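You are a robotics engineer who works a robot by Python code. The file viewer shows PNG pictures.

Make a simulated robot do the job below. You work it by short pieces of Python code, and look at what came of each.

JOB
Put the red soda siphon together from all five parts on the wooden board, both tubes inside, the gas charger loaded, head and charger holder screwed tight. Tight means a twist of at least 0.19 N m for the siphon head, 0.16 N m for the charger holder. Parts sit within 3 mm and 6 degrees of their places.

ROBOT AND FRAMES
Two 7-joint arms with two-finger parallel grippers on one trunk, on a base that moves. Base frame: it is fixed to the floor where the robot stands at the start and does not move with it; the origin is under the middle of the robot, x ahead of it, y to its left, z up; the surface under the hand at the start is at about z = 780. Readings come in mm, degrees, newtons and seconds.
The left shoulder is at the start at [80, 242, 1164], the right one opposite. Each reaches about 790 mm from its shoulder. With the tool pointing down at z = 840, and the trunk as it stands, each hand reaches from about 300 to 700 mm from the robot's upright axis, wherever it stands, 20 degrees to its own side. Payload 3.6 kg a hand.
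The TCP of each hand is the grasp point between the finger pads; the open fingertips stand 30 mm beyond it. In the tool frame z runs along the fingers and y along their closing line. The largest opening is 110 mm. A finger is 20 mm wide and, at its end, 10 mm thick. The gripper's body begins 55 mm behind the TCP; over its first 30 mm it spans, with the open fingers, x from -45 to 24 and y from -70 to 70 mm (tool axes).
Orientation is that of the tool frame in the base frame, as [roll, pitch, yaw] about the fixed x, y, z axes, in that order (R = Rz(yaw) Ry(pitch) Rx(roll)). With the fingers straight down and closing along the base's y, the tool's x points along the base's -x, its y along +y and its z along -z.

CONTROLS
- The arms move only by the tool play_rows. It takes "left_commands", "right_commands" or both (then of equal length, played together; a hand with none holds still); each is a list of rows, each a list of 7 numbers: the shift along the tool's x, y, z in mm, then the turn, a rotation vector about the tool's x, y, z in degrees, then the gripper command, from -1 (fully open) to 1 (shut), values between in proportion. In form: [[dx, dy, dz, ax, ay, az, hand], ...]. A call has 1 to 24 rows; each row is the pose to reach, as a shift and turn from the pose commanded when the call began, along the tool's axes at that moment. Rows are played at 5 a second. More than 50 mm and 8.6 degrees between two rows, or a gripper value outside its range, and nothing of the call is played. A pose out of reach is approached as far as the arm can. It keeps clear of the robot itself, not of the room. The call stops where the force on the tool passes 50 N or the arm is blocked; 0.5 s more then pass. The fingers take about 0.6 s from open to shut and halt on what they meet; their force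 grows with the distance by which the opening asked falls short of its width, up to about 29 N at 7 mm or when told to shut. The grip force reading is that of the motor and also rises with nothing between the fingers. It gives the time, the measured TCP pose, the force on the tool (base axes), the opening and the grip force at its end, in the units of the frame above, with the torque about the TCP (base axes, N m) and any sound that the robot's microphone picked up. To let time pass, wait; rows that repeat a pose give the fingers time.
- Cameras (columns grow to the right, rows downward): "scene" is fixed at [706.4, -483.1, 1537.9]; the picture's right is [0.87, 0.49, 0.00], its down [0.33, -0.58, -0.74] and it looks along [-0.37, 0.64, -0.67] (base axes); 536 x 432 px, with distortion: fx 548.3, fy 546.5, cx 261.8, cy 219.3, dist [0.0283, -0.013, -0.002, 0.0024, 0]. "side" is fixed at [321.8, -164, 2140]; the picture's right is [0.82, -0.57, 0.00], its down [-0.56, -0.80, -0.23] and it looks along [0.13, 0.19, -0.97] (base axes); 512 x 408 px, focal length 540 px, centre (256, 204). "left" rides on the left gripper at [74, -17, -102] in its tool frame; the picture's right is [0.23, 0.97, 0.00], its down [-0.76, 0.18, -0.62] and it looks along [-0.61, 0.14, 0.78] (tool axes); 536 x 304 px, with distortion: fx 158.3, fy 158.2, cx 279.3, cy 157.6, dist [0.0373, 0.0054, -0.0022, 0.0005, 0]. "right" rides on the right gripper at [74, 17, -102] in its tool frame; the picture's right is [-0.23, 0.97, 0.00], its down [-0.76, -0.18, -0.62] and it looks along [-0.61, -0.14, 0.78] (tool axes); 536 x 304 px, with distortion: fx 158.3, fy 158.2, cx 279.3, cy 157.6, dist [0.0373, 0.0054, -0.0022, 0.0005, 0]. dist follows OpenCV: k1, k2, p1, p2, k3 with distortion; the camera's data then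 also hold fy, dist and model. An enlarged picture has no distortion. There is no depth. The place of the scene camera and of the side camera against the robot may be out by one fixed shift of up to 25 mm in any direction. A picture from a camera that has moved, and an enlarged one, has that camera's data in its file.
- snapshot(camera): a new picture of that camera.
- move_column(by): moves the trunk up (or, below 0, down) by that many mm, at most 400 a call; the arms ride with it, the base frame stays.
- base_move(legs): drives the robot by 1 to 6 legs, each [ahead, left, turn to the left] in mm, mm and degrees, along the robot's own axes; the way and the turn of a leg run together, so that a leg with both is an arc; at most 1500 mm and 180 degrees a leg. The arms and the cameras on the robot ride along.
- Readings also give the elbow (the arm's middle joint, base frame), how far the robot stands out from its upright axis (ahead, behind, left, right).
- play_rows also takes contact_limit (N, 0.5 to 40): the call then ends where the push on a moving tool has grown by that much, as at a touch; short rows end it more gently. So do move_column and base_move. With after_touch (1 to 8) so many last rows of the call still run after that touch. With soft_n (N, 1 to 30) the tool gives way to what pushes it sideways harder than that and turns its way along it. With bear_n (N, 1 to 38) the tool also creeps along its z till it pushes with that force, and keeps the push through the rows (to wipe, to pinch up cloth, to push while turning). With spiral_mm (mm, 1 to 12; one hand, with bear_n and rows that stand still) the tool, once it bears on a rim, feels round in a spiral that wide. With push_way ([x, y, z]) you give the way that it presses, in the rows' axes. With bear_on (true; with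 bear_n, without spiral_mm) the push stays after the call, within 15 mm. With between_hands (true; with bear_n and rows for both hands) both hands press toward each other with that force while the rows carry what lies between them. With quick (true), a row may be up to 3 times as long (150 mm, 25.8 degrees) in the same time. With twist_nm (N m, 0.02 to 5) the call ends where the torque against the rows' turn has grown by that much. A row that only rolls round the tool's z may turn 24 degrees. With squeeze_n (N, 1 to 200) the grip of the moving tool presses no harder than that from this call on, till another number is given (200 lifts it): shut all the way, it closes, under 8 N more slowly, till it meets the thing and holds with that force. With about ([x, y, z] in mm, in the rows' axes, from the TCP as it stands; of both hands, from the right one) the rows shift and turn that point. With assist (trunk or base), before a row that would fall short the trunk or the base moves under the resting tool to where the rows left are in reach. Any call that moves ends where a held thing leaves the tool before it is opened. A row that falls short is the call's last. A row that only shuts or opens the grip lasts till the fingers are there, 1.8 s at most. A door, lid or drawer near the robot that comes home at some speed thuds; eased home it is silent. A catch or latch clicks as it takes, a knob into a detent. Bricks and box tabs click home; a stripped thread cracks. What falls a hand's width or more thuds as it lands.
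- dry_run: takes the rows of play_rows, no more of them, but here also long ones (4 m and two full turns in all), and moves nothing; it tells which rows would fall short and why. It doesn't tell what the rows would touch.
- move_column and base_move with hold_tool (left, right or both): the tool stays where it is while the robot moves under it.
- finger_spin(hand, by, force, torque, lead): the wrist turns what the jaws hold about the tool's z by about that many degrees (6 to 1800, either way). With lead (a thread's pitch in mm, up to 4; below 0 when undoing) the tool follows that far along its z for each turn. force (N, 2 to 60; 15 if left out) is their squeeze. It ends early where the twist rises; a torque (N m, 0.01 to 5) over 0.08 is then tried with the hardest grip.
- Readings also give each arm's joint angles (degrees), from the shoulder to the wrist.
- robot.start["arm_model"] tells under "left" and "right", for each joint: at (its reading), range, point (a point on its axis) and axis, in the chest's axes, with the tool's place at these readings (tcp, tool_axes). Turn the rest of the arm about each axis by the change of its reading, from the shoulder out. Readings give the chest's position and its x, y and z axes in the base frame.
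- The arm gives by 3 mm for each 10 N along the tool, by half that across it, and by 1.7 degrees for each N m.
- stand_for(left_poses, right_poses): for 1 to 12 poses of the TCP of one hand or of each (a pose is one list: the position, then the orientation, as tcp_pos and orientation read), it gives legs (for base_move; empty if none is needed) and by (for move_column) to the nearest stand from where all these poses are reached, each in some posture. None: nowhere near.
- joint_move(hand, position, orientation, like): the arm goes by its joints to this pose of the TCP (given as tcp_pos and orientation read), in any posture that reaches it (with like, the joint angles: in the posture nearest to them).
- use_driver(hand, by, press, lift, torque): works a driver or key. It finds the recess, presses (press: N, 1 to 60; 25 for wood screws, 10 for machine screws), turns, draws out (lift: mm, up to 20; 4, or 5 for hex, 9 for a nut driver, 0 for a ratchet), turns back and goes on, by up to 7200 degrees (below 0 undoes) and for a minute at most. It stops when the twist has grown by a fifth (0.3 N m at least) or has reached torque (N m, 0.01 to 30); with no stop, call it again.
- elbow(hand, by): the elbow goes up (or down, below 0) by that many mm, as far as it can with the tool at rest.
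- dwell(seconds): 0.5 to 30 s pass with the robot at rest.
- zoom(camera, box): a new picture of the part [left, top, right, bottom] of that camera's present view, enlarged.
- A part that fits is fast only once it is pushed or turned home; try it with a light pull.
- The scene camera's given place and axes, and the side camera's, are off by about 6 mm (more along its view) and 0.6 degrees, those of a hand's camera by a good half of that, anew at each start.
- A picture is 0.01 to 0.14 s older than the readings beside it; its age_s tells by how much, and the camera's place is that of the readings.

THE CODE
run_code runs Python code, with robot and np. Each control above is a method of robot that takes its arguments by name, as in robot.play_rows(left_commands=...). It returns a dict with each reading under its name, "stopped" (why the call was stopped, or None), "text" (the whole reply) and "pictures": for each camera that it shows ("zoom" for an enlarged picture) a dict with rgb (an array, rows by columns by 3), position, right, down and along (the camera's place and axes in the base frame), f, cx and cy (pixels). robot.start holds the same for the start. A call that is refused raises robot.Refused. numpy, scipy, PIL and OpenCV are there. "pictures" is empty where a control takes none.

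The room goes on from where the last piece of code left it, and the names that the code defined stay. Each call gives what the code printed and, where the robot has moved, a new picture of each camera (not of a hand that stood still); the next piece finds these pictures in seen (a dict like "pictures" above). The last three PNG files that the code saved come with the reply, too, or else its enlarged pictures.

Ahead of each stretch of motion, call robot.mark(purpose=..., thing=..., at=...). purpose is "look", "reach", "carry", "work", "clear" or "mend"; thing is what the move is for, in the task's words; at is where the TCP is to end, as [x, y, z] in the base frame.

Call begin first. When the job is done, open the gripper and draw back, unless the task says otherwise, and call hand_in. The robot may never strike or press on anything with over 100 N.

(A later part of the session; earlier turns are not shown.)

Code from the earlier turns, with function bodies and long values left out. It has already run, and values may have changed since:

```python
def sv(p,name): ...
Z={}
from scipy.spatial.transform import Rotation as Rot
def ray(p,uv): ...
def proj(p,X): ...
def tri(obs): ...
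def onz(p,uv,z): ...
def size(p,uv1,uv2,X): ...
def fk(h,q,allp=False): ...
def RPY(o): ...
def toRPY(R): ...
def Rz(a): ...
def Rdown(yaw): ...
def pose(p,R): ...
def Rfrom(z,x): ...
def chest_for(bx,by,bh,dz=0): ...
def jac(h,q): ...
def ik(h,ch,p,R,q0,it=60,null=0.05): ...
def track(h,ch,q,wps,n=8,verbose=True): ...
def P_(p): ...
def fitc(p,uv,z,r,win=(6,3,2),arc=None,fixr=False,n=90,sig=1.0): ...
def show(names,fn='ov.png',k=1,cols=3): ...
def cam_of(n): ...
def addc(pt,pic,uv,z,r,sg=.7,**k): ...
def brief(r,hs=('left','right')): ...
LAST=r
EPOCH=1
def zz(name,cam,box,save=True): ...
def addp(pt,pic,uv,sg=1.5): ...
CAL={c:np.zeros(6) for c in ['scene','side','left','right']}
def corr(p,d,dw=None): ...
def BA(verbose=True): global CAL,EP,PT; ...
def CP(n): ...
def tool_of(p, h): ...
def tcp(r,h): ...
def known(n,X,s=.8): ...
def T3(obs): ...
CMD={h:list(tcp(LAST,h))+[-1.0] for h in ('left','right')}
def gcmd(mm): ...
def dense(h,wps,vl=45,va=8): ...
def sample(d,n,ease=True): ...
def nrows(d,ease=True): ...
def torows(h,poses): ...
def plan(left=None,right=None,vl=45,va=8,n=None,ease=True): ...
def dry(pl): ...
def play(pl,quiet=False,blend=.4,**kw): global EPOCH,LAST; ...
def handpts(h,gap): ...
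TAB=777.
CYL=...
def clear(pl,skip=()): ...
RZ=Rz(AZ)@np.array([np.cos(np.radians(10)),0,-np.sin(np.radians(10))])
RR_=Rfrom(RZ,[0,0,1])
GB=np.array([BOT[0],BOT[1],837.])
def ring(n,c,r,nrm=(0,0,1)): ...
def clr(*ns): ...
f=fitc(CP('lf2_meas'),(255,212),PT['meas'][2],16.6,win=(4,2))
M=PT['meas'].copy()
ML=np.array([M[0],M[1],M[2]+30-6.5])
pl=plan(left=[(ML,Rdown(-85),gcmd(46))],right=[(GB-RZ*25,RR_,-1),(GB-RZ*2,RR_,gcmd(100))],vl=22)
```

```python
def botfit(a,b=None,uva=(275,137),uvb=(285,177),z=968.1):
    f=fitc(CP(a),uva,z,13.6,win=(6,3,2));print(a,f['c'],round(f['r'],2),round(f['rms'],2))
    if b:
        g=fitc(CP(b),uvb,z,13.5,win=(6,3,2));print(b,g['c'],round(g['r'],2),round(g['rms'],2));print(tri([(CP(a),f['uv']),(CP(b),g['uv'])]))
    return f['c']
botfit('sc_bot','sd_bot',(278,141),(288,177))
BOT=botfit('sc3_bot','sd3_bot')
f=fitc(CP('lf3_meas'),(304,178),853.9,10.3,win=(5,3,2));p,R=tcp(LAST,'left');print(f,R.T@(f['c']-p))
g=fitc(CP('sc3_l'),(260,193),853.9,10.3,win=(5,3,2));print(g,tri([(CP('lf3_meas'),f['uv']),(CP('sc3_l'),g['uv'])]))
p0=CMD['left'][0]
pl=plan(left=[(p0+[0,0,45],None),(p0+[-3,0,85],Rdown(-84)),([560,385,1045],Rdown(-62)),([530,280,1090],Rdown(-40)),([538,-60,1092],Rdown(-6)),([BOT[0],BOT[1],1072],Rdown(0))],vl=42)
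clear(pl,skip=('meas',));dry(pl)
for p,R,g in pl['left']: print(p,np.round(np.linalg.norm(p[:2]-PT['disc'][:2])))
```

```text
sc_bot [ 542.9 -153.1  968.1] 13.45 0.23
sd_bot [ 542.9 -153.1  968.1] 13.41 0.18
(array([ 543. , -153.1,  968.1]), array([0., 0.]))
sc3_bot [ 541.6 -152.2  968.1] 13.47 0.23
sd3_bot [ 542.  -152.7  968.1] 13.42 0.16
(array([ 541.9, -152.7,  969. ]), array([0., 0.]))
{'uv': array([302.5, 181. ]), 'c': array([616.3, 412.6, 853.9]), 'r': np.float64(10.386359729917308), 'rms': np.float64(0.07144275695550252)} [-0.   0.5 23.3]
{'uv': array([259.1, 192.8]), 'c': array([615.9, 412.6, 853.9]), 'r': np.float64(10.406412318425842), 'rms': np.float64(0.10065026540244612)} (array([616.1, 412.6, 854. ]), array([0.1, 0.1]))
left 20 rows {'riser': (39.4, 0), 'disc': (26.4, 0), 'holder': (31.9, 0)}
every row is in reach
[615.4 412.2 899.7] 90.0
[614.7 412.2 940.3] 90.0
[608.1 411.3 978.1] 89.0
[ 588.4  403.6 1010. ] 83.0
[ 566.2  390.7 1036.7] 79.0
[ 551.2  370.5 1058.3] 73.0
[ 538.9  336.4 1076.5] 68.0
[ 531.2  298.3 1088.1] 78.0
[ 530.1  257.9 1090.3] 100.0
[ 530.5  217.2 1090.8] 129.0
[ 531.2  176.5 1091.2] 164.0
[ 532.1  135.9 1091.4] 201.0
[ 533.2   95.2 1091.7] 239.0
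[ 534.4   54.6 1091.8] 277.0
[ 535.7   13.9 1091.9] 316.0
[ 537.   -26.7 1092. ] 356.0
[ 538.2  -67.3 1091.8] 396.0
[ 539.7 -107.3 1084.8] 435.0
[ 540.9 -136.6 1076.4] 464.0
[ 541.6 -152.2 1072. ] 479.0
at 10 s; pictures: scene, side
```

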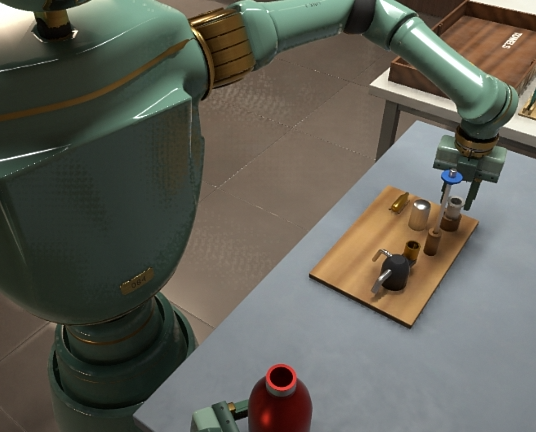

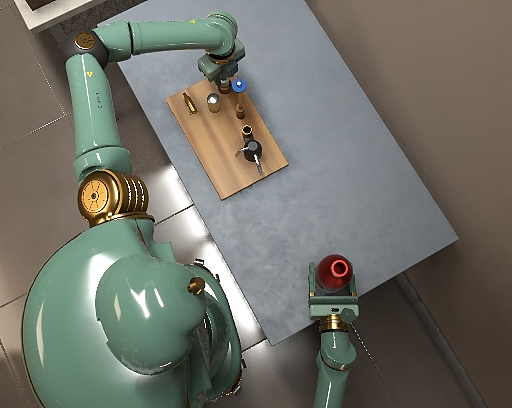

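```python
BOT=np.array([541.8,-152.5,968.1])
pl=plan(left=[(p0+[0,0,45],None),(p0+[-3,0,85],Rdown(-84)),([560,385,1045],Rdown(-62)),([530,280,1090],Rdown(-40)),([538,-60,1090],Rdown(-6)),([BOT[0],BOT[1]-.3,1068],Rdown(0))],vl=42)
pl['left']=[(p0+[0,0,7],CMD['left'][1],1.)]+pl['left']
robot.mark(purpose='carry',thing='measuring tube',at=[float(BOT[0]),float(BOT[1]),998])
r=play(pl)
zz('lf4','left',[225,65,325,165],False);zz('sc4','scene',[235,300,335,410],False)
show(['lf4','sc4'],k=2)
```

```text
left miss [ 1.9 -2.   0.5] [-0.1, -0.2, -0.1]
t 14.3 stopped None
left [543.7, -154.8, 1068.5] [-179.9, 0.2, 179.9] F [0.3, 0.1, -0.4] T [0.04, -0.03, 0.01] gap 31.9 28.7 q [115.8, 12.0, -93.4, 89.4, 141.1, -109.8, 129.4]
  > left joints allow a turn about the tool's z of: [340.0, -70.0]
at 14 s; pictures: scene, left, side
```

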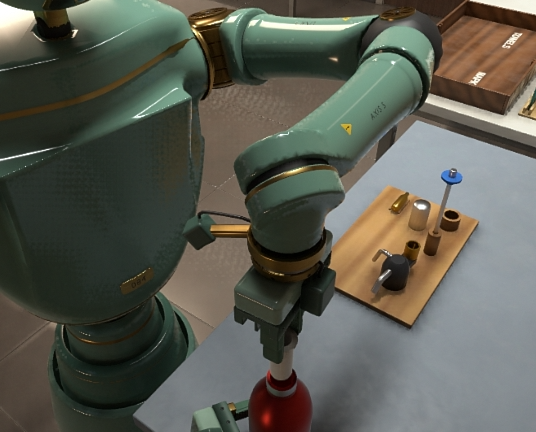

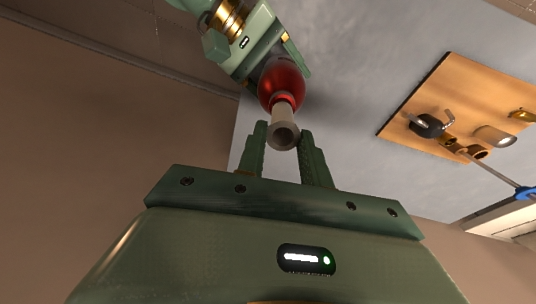

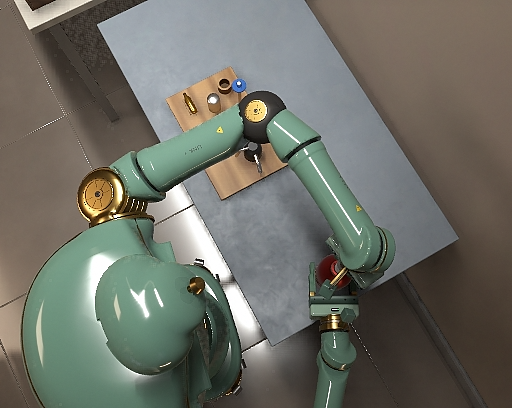

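```python
r=robot.snapshot(camera='left');print(r['text'][:400]);print(r['pictures']['left']['position'],Z['lf4']['position'])
zz('lf4','left',[240,85,330,150],False);zz('sc4','scene',[240,335,325,405],False)
for n in ['lf4','sc4']: ring(n,BOT,17.6);ring(n,BOT,13.45)
show(['lf4','sc4'])
```

```text
taken
[ 467.4 -170.4 1170.8] [ 467.4 -170.4 1170.8]
at 14 s; pictures: ov.png
```

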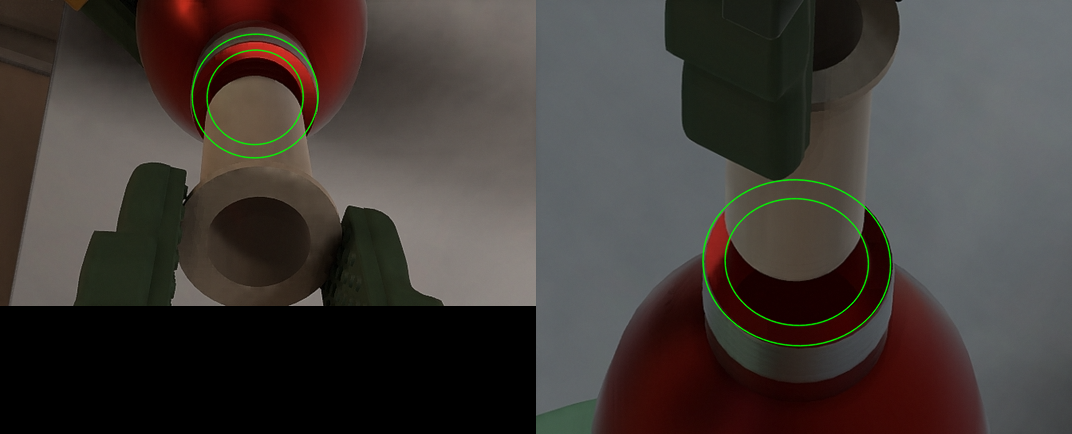

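```python
clr('lf4','sc4')
def fc(n,uv,z,r,**k):
    q=CP(n);q['ov']=Z[n].setdefault('ov',[]);f=fitc(q,uv,z,r,**k);print(n,'uv',f['uv'],'c',f['c'],'r %.2f rms %.2f'%(f['r'],f['rms']));return f
a=fc('lf4',(255,102),968.1,13.45,win=(3,2),arc=(195,345),fixr=True)
a2=fc('lf4',(255,102),968.1,17.6,win=(3,2),arc=(150,390),fixr=True)
b=fc('sc4',(261,261),968.1,17.6,win=(3,2),arc=(-30,210),fixr=True)
t1=fc('lf4',(254,121),983,12.6,win=(4,2),arc=(185,355))
t2=fc('sc4',(258,219),983,12.6,win=(4,2),arc=(5,175))
fl=fc('lf4',(260,242),1045,10.35,win=(4,2))
Xr=tri([(CP('lf4'),a2['uv']),(CP('sc4'),b['uv'])]);Xt=tri([(CP('lf4'),t1['uv']),(CP('sc4'),t2['uv'])]);print(Xr,Xt)
show(['lf4','sc4'])
p,R=CMD['left'][:2];o,A=tool_of(Z['lf4'],'left');print(R.T@(o-p),np.round(R.T@A,4).tolist())
```

```text
lf4 uv [254.  105.7] c [ 543.8 -152.2  968.1] r 13.45 rms 0.12
lf4 uv [253.7 105.8] c [ 543.8 -152.3  968.1] r 17.60 rms 0.20
sc4 uv [262.3 262.8] c [ 542.4 -152.7  968.1] r 17.60 rms 0.29
lf4 uv [253.9 124.3] c [ 543.1 -152.5  983. ] r 13.00 rms 0.12
sc4 uv [257.5 221.5] c [ 541.6 -153.9  983. ] r 12.24 rms 0.31
lf4 uv [258.  243.3] c [ 542.1 -152.6 1045. ] r 10.47 rms 0.16
(array([ 543. , -152.8,  969.3]), array([0.6, 0.6])) (array([ 542.2, -153.3,  983.7]), array([0.9, 0.9]))
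[  75.   -16.9 -102.7] [[0.2263, -0.7619, -0.6068], [0.974, 0.177, 0.141], [0.0001, -0.623, 0.7822]]
at 14 s; pictures: ov.png
```

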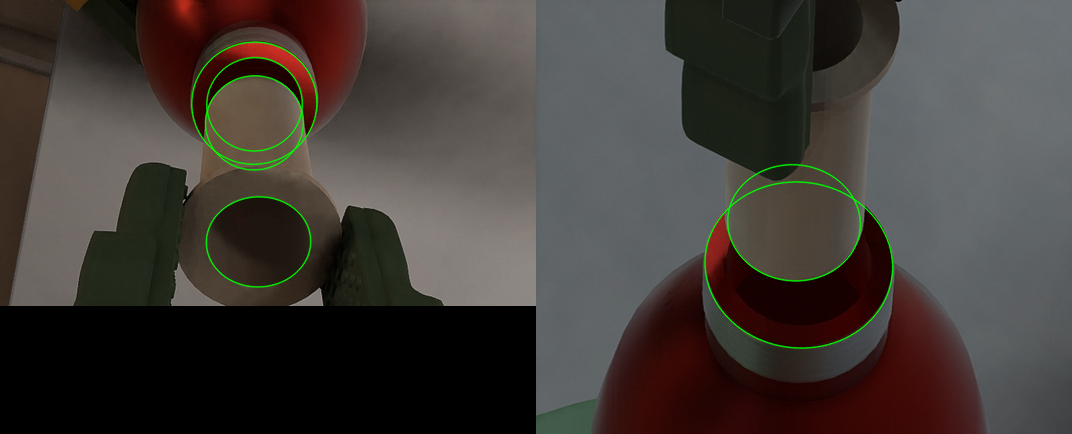

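```python
CMD['left'][0]=np.array([541.6,-153.0,1068.4])
p0=CMD['left'][0].copy();R=Rdown(0)
q=p0+[.9,.3,0]
pl={'left':[(np.array([q[0],q[1],z]),R,1.) for z in [1062,1057,1053,1049,1044,1034,1022,1010,1003,999.8]]}
robot.mark(purpose='carry',thing='measuring tube',at=[float(q[0]),float(q[1]),999.8])
r=play(pl,contact_limit=4)
zz('lf5','left',[240,85,330,160],False);zz('sc5','scene',[240,335,325,405],False)
show(['lf5','sc5'])
```

```text
left miss [ 0.6 -2.1 -0.3] [-0.1, -0.1, -0.1]
t 17.9 stopped stopped in row 10 (left hand): the force on the tool changed by as much as was asked; the commanded pose now lies on the row's line, as far along as the tool got
left [543.1, -154.8, 999.5] [-179.9, 0.1, 179.9] F [0.9, -1.0, 0.6] T [-0.04, -0.01, -0.03] gap 31.9 29.6 q [107.5, 12.6, -95.0, 92.0, 130.4, -104.6, 128.7]
  > left joints allow a turn about the tool's z of: [330.0, -80.0]
  > stopped in row 10 (left hand): the force on the tool changed by as much as was asked; the commanded pose now lies on the row's line, as far along as the tool got
at 18 s; pictures: scene, left, side, ov.png
```

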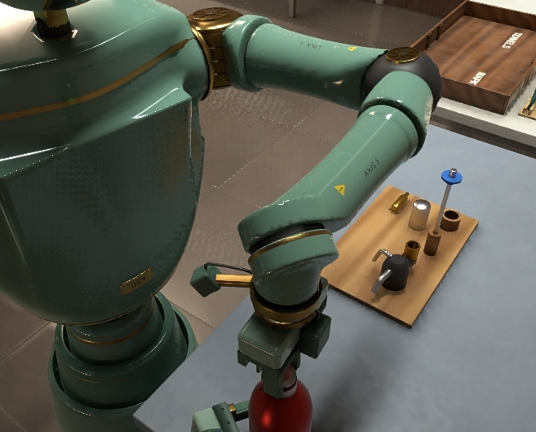

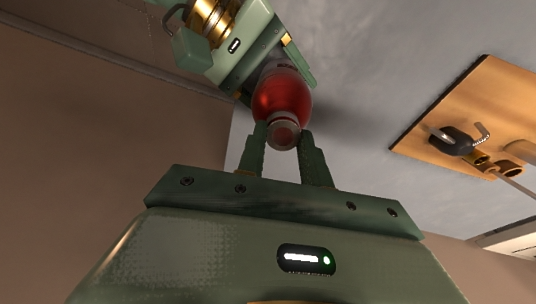

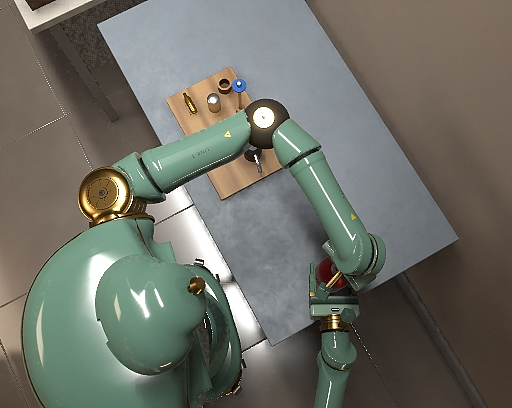

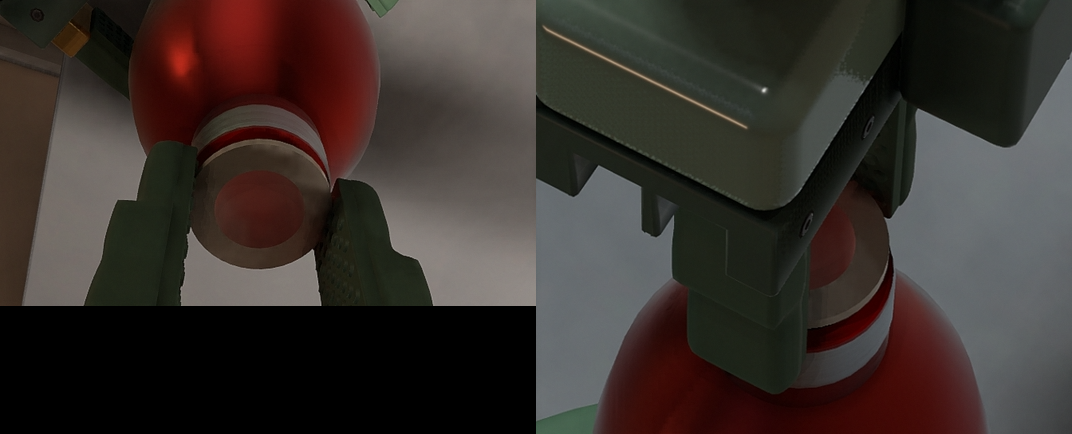

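```python
def play(pl,quiet=False,blend=.12,**kw):
    global LAST,EPOCH
    n=len(next(iter(pl.values())))
    for i in range(0,n,24):
        r=robot.play_rows(**{h+'_commands':torows(h,ps[i:i+24]) for h,ps in pl.items()},**kw);LAST=r;EPOCH+=1
        for h,ps in pl.items():
            p,R,g=ps[i:i+24][-1];pm,Rm=tcp(r,h);F=np.linalg.norm(r[h+'_wrist_force'])
            if r['stopped']:
                seq=[tuple(CMD[h])]+ps[i:i+24];best=None
                for a,b in zip(seq[:-1],seq[1:]):
                    rv=Rot.from_matrix(b[1]@a[1].T).as_rotvec()
                    for s in np.linspace(0,1,41):
                        pp=a[0]+s*(b[0]-a[0]);RRr=Rot.from_rotvec(rv*s).as_matrix()@a[1]
                        d=np.linalg.norm(pp-pm)**2+(np.degrees(Rot.from_matrix(Rm@RRr.T).magnitude()))**2
                        if best is None or d<best[0]: best=(d,pp,RRr,b[2])
                CMD[h]=[best[1].copy(),best[2],best[3]]
                if 'bear_n' in kw: CMD[h][0][2]=pm[2]
                if np.linalg.norm(CMD[h][0]-pm)>6: CMD[h][:2]=[pm,Rm]
            elif 'bear_n' in kw: CMD[h]=[np.array([p[0],p[1],pm[2]]),R,g]
            elif 'soft_n' in kw or np.linalg.norm(pm-p)>6: CMD[h]=[pm,Rm,g]
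            else:
                b=blend if F<3 else 0
                CMD[h]=[p+b*(pm-p),Rot.from_rotvec(b*Rot.from_matrix(Rm@R.T).as_rotvec()).as_matrix()@R,g]
            if not quiet: print(h,'cmd',CMD[h][0],'miss',pm-p,np.round(np.degrees(Rot.from_matrix(Rm@R.T).as_rotvec()),2).tolist())
        if r['stopped']: break
    if not quiet: brief(r,tuple(pl))
    return r
CMD['left']=[np.array([542.5,-152.9,999.8]),Rdown(0),1.]
p0=CMD['left'][0].copy();D=PT['disc'].copy()
robot.mark(purpose='clear',thing='measuring tube',at=[float(p0[0]),float(p0[1]),1020])
r=play({'left':[(p0,Rdown(0),gcmd(44)),(p0,Rdown(0),gcmd(44))]},quiet=True)
del CYL['meas']
pl=plan(left=[(p0+[0,3,22],None),([556,-60,1048],Rdown(-3),gcmd(40)),([598,260,1048],Rdown(-10),gcmd(32)),([D[0],D[1],1030],Rdown(-10))],vl=44)
clear(pl)
robot.mark(purpose='reach',thing='riser tube',at=[float(D[0]),float(D[1]),1002])
r=play(pl)
zz('lf6','left',[240,85,330,160],False);zz('sc6','scene',[235,352,325,432],False);zz('sd6','side',[300,240,370,305],False);zz('sc6r','scene',[420,140,485,200],False)
show(['lf6','sc6','sd6','sc6r'],cols=2)
```

```text
left 13 rows {'bottle': (34.8, 0), 'neck': (4.3, 0), 'riser': (20.7, 13), 'disc': (30.0, 13)}
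left cmd [ 605.9  322.4 1030.2] miss [ 0.5 -1.3  2. ] [0.03, 0.2, 0.4]
t 22.6 stopped None
left [606.3, 321.2, 1032.0] [-180.0, -0.2, 170.4] F [0.4, -0.7, 0.6] T [-0.03, 0.02, -0.01] gap 31.8 0.1 q [109.6, 88.0, -89.7, 108.7, 137.2, -124.3, 71.9]
  > left joints allow a turn about the tool's z of: [240.0, -100.0]
at 23 s; pictures: scene, left, side, ov.png
```

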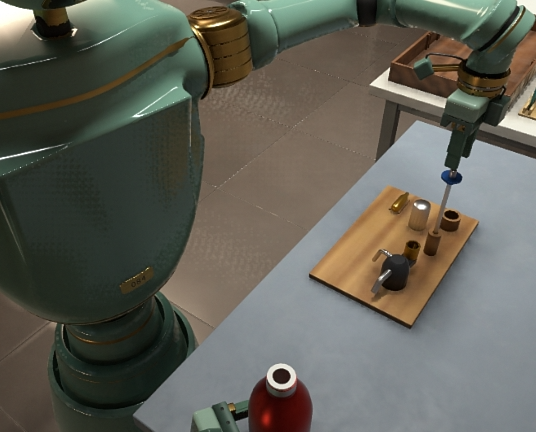

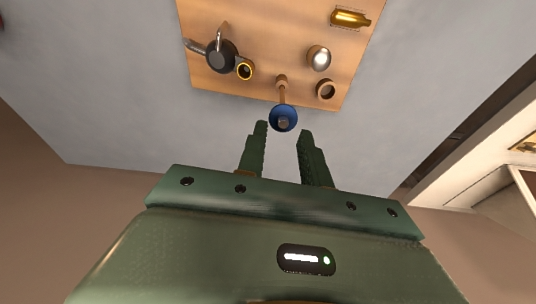

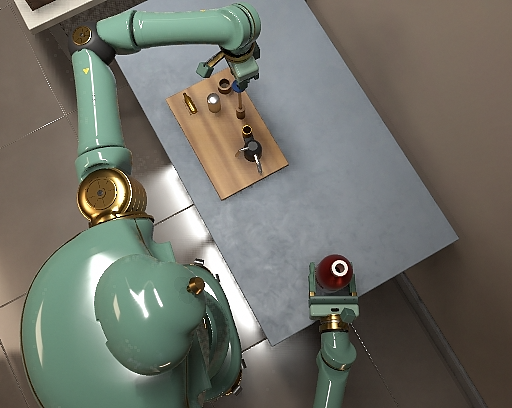

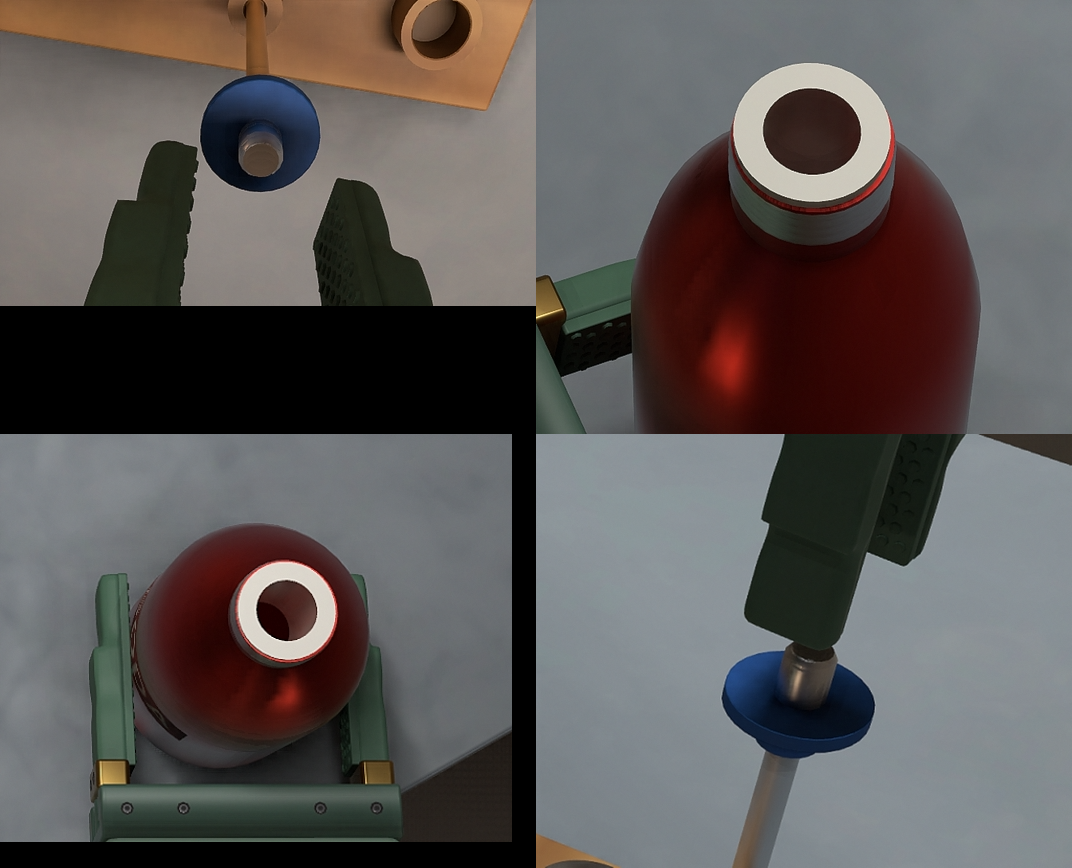

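```python
MOUNT_P=np.array([74.3,-17,-101.8]);MOUNT_A=np.array([[0.226,-0.762,-0.607],[0.9741,0.177,0.1407],[0,-0.6231,0.7821]])
u_,_,v_=np.linalg.svd(MOUNT_A);MOUNT_A=u_@v_
def TP(n):
    q=dict(Z[n]);q['position']=MOUNT_P;q['right'],q['down'],q['along']=MOUNT_A.T;return corr(q,CAL['left'])
def ft(n,uv,z,r,**k):
    q=TP(n);q['ov']=Z[n].setdefault('ov',[]);f=fitc(q,uv,z,r,**k);print(n,'tool uv',f['uv'],'c',f['c'],'r %.2f rms %.2f'%(f['r'],f['rms']));return f
def camtcp(n):
    o,A=tool_of(Z[n],'left');R=A@MOUNT_A.T;return o-R@MOUNT_P,R
ft('lf3_meas',(304,180),23.3,10.35,win=(4,2));ft('lf4',(258,243),23.3,10.35,win=(4,2))
print('cam tcp',camtcp('lf6')[0])
ft('lf6',(260,136),60,16.6,win=(4,2),arc=(-20,200));fc('lf6',(260,136),970.2,16.6,win=(4,2),arc=(-20,200))
fc('sc6r',(263,260),970.2,16.6,win=(4,2),arc=[(160,250),(300,380)])
a=fc('sc6',(276,131),970.5,10.35,win=(4,2));b=fc('sd6',(287,176),970.5,10.35,win=(4,2));print(tri([(CP('sc6'),a['uv']),(CP('sd6'),b['uv'])]))
zz('lf6_head','left',[178,15,268,90],False);zz('lf6_ch','left',[300,0,390,78],False)
show(['lf6','sc6r','lf6_head','lf6_ch'],cols=2)
```

```text
lf3_meas tool uv [302.5 181. ] c [ 0.5  0.8 23.3] r 10.41 rms 0.09
lf4 tool uv [258.  243.3] c [ 0.2  0.8 23.3] r 10.40 rms 0.16
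cam tcp [ 606.7  321.5 1033.2]
lf6 tool uv [259.7 138.6] c [ 1.   1.3 60. ] r 16.42 rms 0.20
lf6 uv [259.8 138.6] c [607.2 323.3 970.2] r 16.68 rms 0.18
sc6r uv [263.4 260.5] c [605.9 322.8 970.2] r 16.81 rms 0.17
sc6 uv [275.5 130.5] c [ 541.9 -152.6  970.5] r 10.47 rms 0.20
sd6 uv [286.3 176. ] c [ 542.1 -152.7  970.5] r 10.42 rms 0.20
(array([ 542. , -152.7,  970.8]), array([0., 0.]))
at 23 s; pictures: ov.png
```

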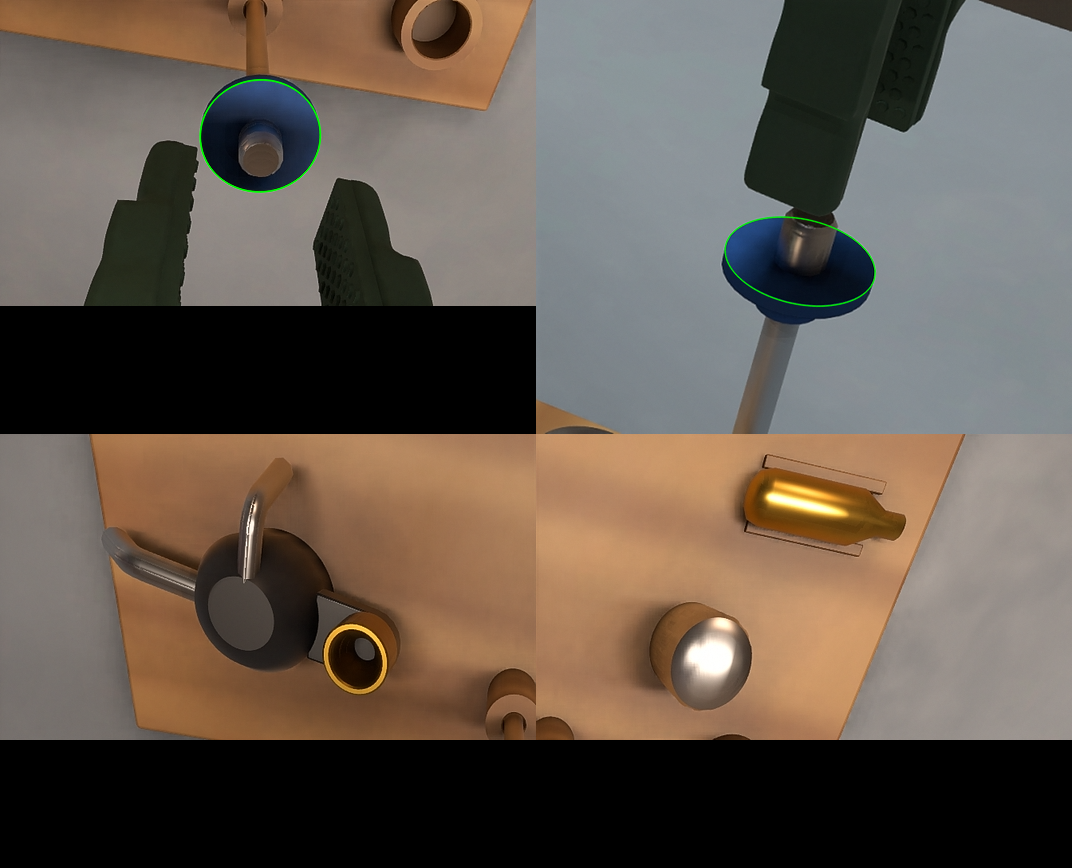

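```python
CMD['left'][0]=np.array([606.0,322.0,1032.4])
p0=CMD['left'][0].copy();R=CMD['left'][1];q=np.array([606.0,322.5,1002.3])
pl=plan(left=[(q,Rdown(-10),gcmd(22))],vl=14);pl['left']+=[(q,Rdown(-10),1.)]*2
robot.mark(purpose='reach',thing='riser tube',at=[float(x) for x in q])
r=play(pl)
zz('lf7','left',[240,85,330,160],False);zz('sc7','scene',[420,140,485,200],False)
ft('lf7',(262,203),32,16.7,win=(6,3,2),arc=(180,360))
show(['lf7','sc7'])
p0=CMD['left'][0].copy()
pl=plan(left=[(p0+[0,0,62],None),(p0+[-2,-10,100],None),([585,200,1165],Rdown(-10)),([550,-40,1196],Rdown(-10)),([542,-152.7,1194],Rdown(-10))],vl=40)
dry(pl)
for p,R,g in pl['left']: print(p)
```

```text
left cmd [ 606.   322.5 1002.4] miss [ 0.1 -0.3  0.7] [0.17, 0.38, -0.2]
t 24.2 stopped None
left [606.1, 322.2, 1003.0] [179.9, -0.4, 169.8] F [0.0, 0.0, 0.9] T [-0.02, 0.02, 0.04] gap 10.6 28.9 q [105.9, 88.8, -91.4, 109.5, 131.0, -116.8, 66.9]
  > left joints allow a turn about the tool's z of: [240.0, -100.0]
lf7 tool uv [260.2 203.1] c [-2.7  1.9 32. ] r 18.23 rms 0.59
left hand would fall short: row 10, 12 (row 10: joint 5 at its end (1 is at the shoulder); short by 11.0 mm and 0.0 degrees; another posture of the arm reaches the last pose; with assist the robot looks for a place from which the rows are in reach)
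[ 606.   322.5 1023.2]
[ 606.   322.5 1060.9]
[ 604.5  314.8 1097.5]
[ 600.1  290.8 1125.8]
[ 594.6  258.6 1144.6]
[ 588.9  223.9 1158.3]
[ 583.1  187.9 1167.8]
[ 577.1  151.4 1175.5]
[ 571.   114.7 1182.1]
[ 565.1   77.8 1187.6]
[ 559.6   40.7 1191.9]
[ 554.7    3.4 1194.8]
[ 550.6  -34.1 1196. ]
[ 547.3  -71.7 1196. ]
[ 544.5 -109.4 1195.5]
[ 542.8 -137.6 1194.7]
[ 542.  -152.7 1194. ]
at 24 s; pictures: scene, left, side, ov.png
```

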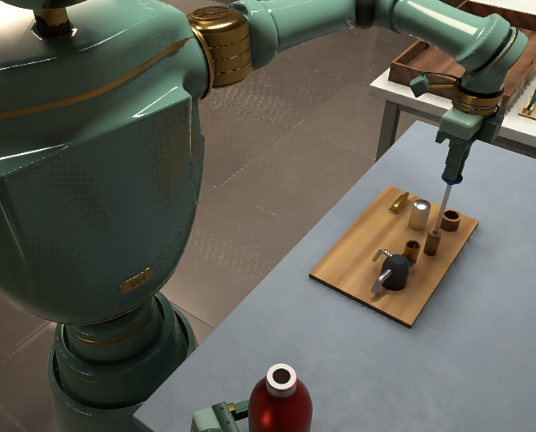

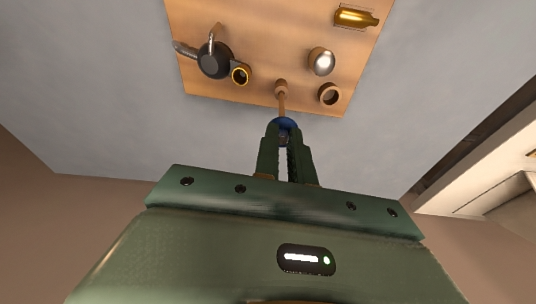

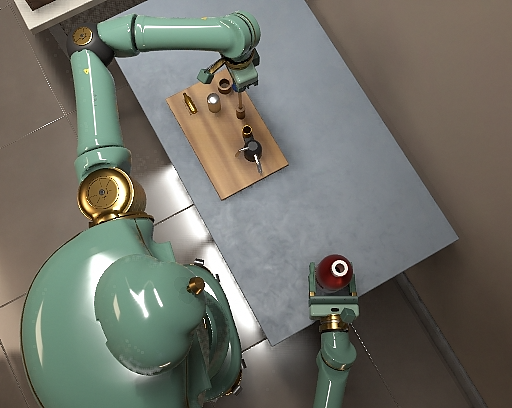

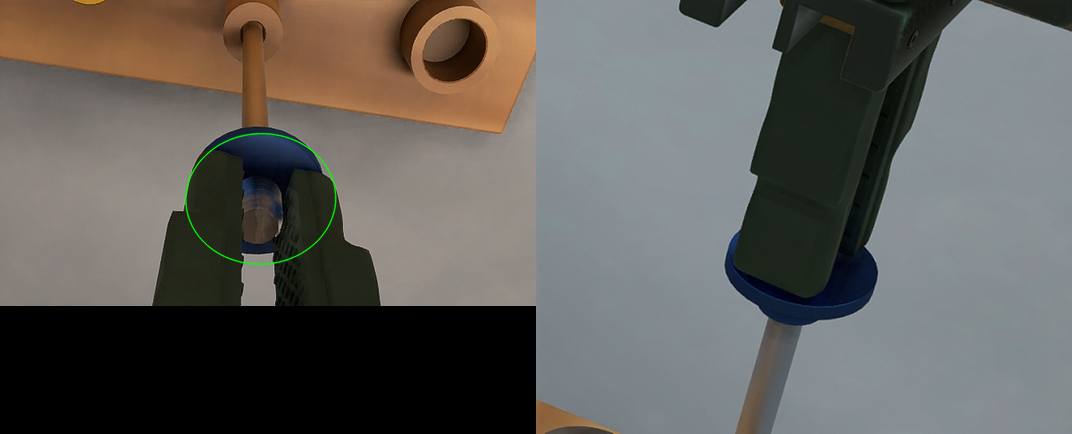

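```python
pl=plan(left=[(p0+[0,0,62],None),(p0+[0,-12,95],None),([602,200,1122],Rdown(-10)),([585,0,1162],Rdown(-10)),([558,-100,1189],Rdown(-10)),([542,-152.7,1191],Rdown(-10))],vl=40)
pl['left']=[(p0+[0,0,7],CMD['left'][1],1.)]+pl['left']
dry(pl)
for p,R,g in pl['left']: print(p)
```

```text
every row is in reach
[ 606.   322.5 1009.4]
[ 606.   322.5 1024.1]
[ 606.   322.5 1063.4]
[ 606.   308.3 1099. ]
[ 605.   271.1 1110.9]
[ 603.5  232.1 1116.7]
[ 601.7  193.4 1123.4]
[ 599.5  154.8 1131.1]
[ 596.9  116.2 1138.4]
[ 593.8   77.6 1145.7]
[ 589.9   39.1 1153.4]
[ 585.1    0.9 1161.8]
[ 577.4  -36.  1172.9]
[ 566.5  -72.1 1184.3]
[ 555.3 -109.4 1189.6]
[ 546.7 -137.7 1190.8]
[ 542.  -152.7 1191. ]
at 24 s; pictures: scene, side
```

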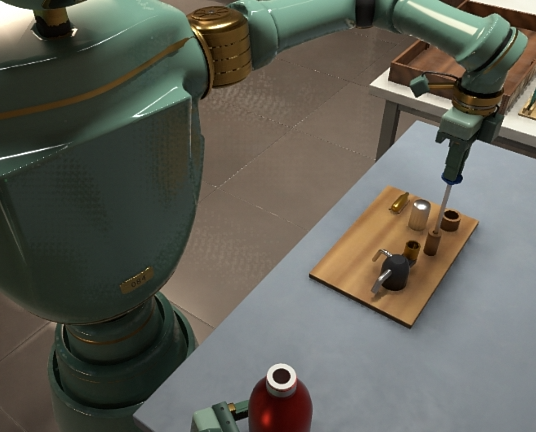

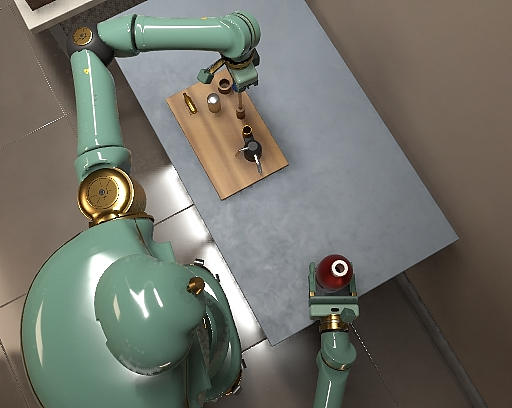

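```python
pl=plan(left=[(p0+[0,0,76],None),(p0+[0,-12,102],None),([602,200,1124],Rdown(-10)),([585,0,1162],Rdown(-10)),([558,-100,1189],Rdown(-10)),([542,-152.7,1191],Rdown(-10))],vl=36)
pl['left']=[(p0+[0,0,7],CMD['left'][1],1.)]+pl['left']
print([p for p,R,g in pl['left'][:6]])
t=robot.dry_run(left_commands=torows('left',pl['left']))['text'];print(t)
if 'every row' in t:
    robot.mark(purpose='carry',thing='riser tube',at=[542,-152.7,1007])
    r=play(pl)
    zz('lf8','left',[240,55,330,135],False);zz('sc8','scene',[240,335,325,405],False)
    show(['lf8','sc8'])
```

```text
[array([ 606. ,  322.5, 1009.4]), array([ 606. ,  322.5, 1021.7]), array([ 606. ,  322.5, 1056.7]), array([ 606. ,  319.4, 1091.3]), array([ 605.7,  292.8, 1111.1]), array([ 604.6,  258.3, 1116.8])]
every row is in reach
left cmd [ 542.  -152.8 1190.8] miss [ 0.3 -0.8 -1.5] [0.02, 0.1, -0.1]
t 28.5 stopped None
left [542.3, -153.5, 1189.5] [-180.0, -0.1, 169.9] F [0.7, 0.0, 0.6] T [-0.04, 0.03, 0.01] gap 10.6 28.7 q [127.1, 8.9, -88.2, 76.9, 160.7, -126.9, 123.1]
  > left joints allow a turn about the tool's z of: [310.0, -60.0]
at 28 s; pictures: scene, left, side, ov.png
```

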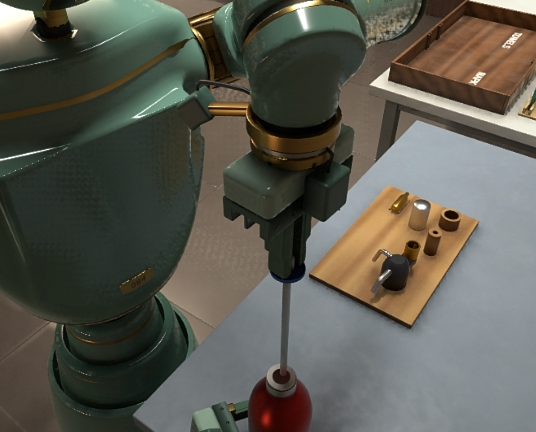

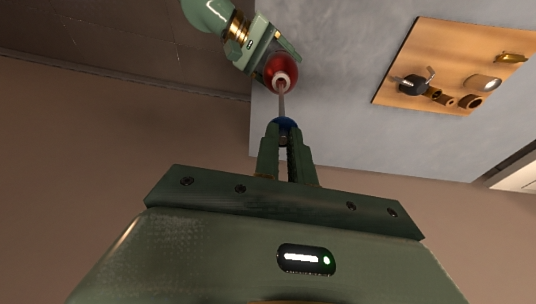

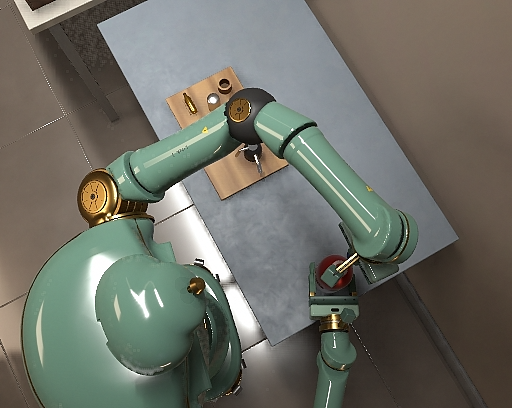

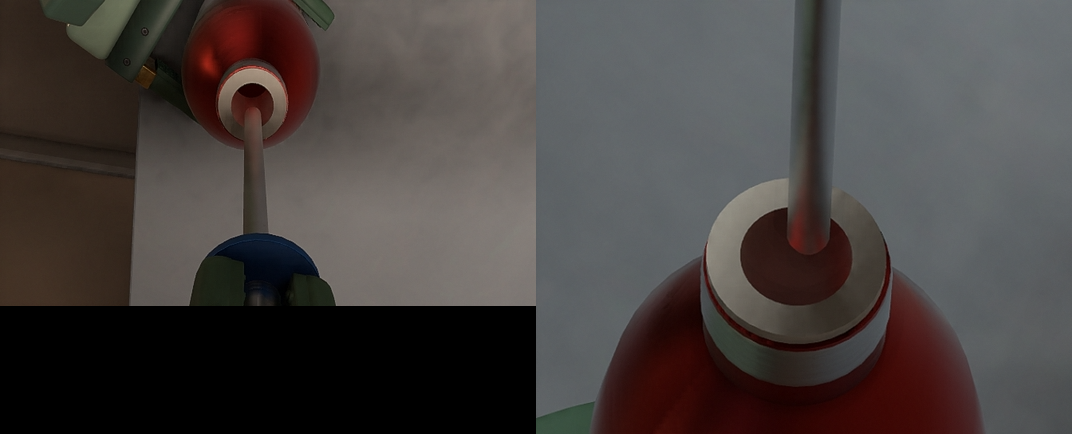

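```python
p0=CMD['left'][0].copy();R=Rdown(-10)
pl={'left':[(np.array([x,-152.8,z]),R,1.) for x,z in [(540.8,1183),(540.6,1168),(540.7,1143),(541,1112),(541.4,1080),(541.7,1052),(542,1033),(542,1025)]]}
robot.mark(purpose='carry',thing='riser tube',at=[542,-152.8,1006])
r=play(pl)
if not r['stopped']:
    q=CMD['left'][0].copy()
    r=play({'left':[(np.array([q[0],q[1],z]),R,1.) for z in (1019,1014,1010,1007,1005,1003)]},contact_limit=2.5)
zz('lf9','left',[240,85,330,160],False);zz('sc9','scene',[240,335,325,405],False)
show(['lf9','sc9'])
```

```text
left cmd [ 541.9 -152.8 1025. ] miss [-0.5  0.3 -0.2] [0.02, 0.1, -0.1]
t 30.4 stopped None
left [541.5, -152.5, 1024.8] [-180.0, -0.1, 169.9] F [-0.2, -0.4, 0.3] T [-0.02, 0.0, 0.0] gap 10.6 29.2 q [107.5, 13.0, -90.2, 92.0, 134.0, -111.3, 122.2]
  > left joints allow a turn about the tool's z of: [330.0, -90.0]
left cmd [ 541.9 -152.8 1007.9] miss [-0.3 -0.   4.9] [0.02, 0.1, -0.1]
t 32.1 stopped stopped in row 6 (left hand): the force on the tool changed by as much as was asked; the commanded pose now lies on the row's line, as far along as the tool got
left [541.6, -152.8, 1007.9] [-180.0, -0.1, 169.9] F [0.4, -0.5, -0.8] T [-0.02, 0.02, -0.01] gap 10.6 28.7 q [105.6, 12.9, -90.8, 92.2, 131.4, -109.9, 121.7]
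  > left joints allow a turn about the tool's z of: [320.0, -90.0]
  > stopped in row 6 (left hand): the force on the tool changed by as much as was asked; the commanded pose now lies on the row's line, as far along as the tool got
at 32 s; pictures: scene, left, side, ov.png
```

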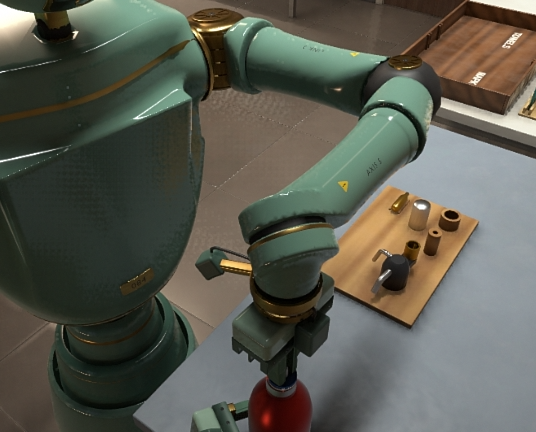

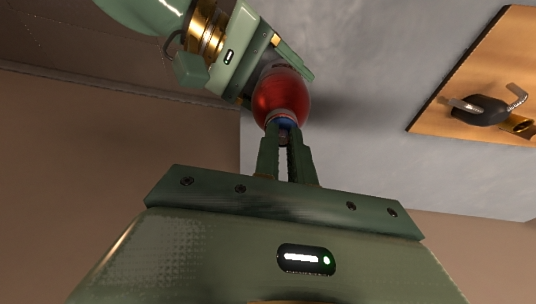

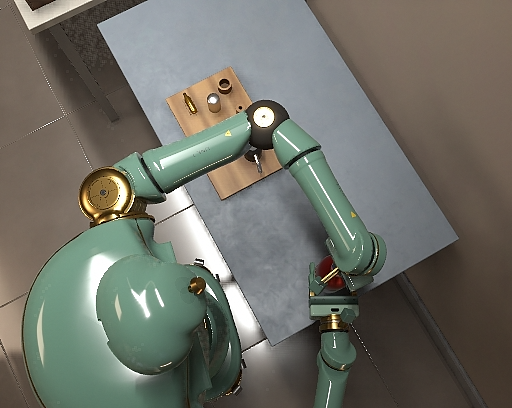

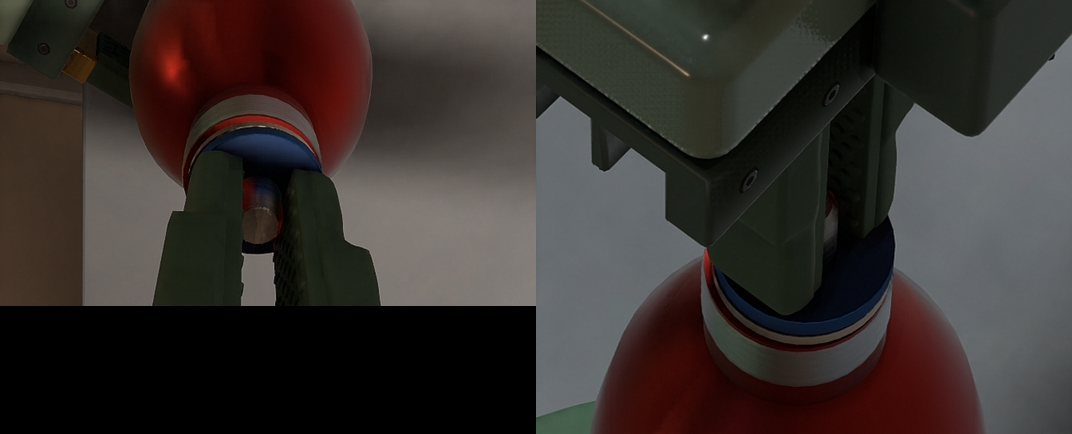

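```python
zz('scH','scene',[365,232,430,298],False);zz('sdH','side',[225,118,280,178],False)
addc('head','lf6_head',(240,180),846.8,12,win=(4,2));addc('sock','lf6_head',(356,224),850,10.2,win=(3,2))
addc('disc','lf6',(260,138),970.2,16.7,win=(3,2),arc=(-20,200))
BA(False)
for k in ['bot','meas','disc','head','sock']: print(k,PT[k])
print(CAL['left'])
HD=PT['head'].copy();sv_=PT['sock'][:2]-HD[:2];SA=np.degrees(np.arctan2(sv_[1],sv_[0]));print('socket az',SA,np.linalg.norm(sv_))
def line(n,X): Z[n].setdefault('ov',[]).append((proj(CP(n),np.array(X,float)),None))
def H2W(X,c=None,a=None): return np.array([*(HD[:2] if c is None else c),0])+np.array(X,float)@Rz(SA if a is None else a).T
ns=['scH','lf_head','lf6_head','lf1_head','sd_head','rt_parts']
for n in ns:
    clr(n)
    for z,rr in ((789,23.3),(824,23.3),(846.8,12)): ring(n,[*HD[:2],z],rr)
    for z in (826,850): ring(n,[*PT['sock'][:2],z],12.4)
    for s in (-1,1):
        line(n,H2W([[20,12.5*s,826],[44,12.5*s,826],[44,12.5*s,818],[20,12.5*s,818]]))
show(ns)
```

```text
head lf6_head [240.8 180.1] [573.8 223.5 846.8] r 11.78 rms 0.18
sock lf6_head [355.  225.6] [585.7 264.9 850. ] r 10.15 rms 0.12
disc lf6 [259.8 138.5] [606.8 325.9 970.2] r 16.22 rms 0.21
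bot [ 542.9 -153.1  968.1]
meas [615.5 412.6 854. ]
disc [606.  323.2 970.1]
head [571.8 218.8 846.8]
sock [583.9 261.1 850.2]
[-2.3  0.4 -5.8 -0.2 -0.1 -0.1]
socket az 74.11099342755848 44.02080286746847
at 32 s; pictures: ov.png
```

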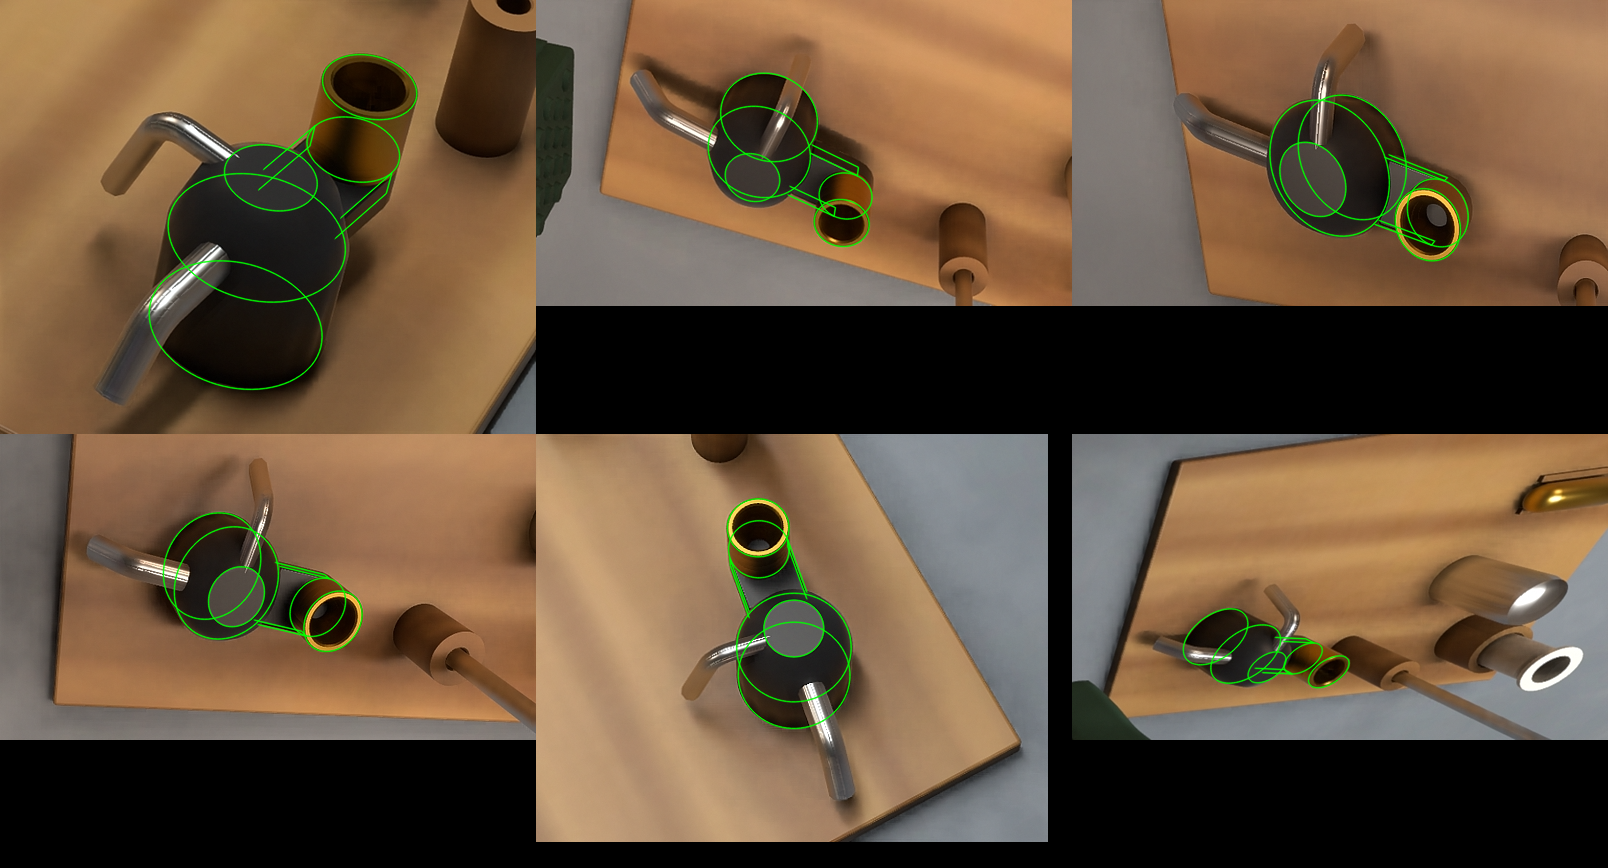

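```python
PSI=SA-57-90;RH=Rdown(PSI);E=np.array([4.,0,0]);GH=np.array([HD[0],HD[1],833.])-RH@E
p0=CMD['left'][0].copy();R=CMD['left'][1]
robot.mark(purpose='clear',thing='riser tube',at=[float(p0[0]),float(p0[1]),1030])
r=play({'left':[(p0,R,gcmd(26)),(p0,R,gcmd(26))]},quiet=True)
for k in ('riser','disc'): CYL.pop(k,None)
CYL['bottle']=(BOT[:2],41,TAB,935);CYL['neck']=(BOT[:2],18,935,975);CYL['stub']=(BOT[:2],5.5,975,988)
pl=plan(left=[(p0+[0,2,22],None,gcmd(34)),([546,-90,1040],Rdown(-18),gcmd(50)),([566,130,975],Rdown(-58),gcmd(60)),(GH+[0,-3,85],Rdown(PSI+1)),(GH+[0,0,58],RH)],vl=44)
clear(pl)
robot.mark(purpose='reach',thing='siphon head',at=[float(x) for x in GH])
r=play(pl)
zz('lf10','left',[225,60,345,160],False);zz('sc10','scene',[235,345,325,425],False);zz('sd10','side',[300,240,370,305],False);zz('sc10h','scene',[355,205,440,300],False)
show(['lf10','sc10','sd10','sc10h'],cols=2)
```

```text
left 12 rows {'neck': (2.9, 0), 'head': (15.7, 12), 'sock': (21.4, 12), 'stub': (7.2, 0)}
left cmd [572.9 215.  891.2] miss [-1.1  0.7  1.6] [0.07, 0.13, 0.29]
t 35.6 stopped None
left [571.9, 215.6, 892.6] [-179.9, -0.1, 107.4] F [-0.5, -0.4, -0.7] T [0.04, -0.02, 0.0] gap 59.6 0.1 q [69.8, 77.7, -73.0, 121.5, 109.2, -99.9, 18.8]
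  > left joints allow a turn about the tool's z of: [190.0, -150.0]
at 36 s; pictures: scene, left, side, ov.png
```

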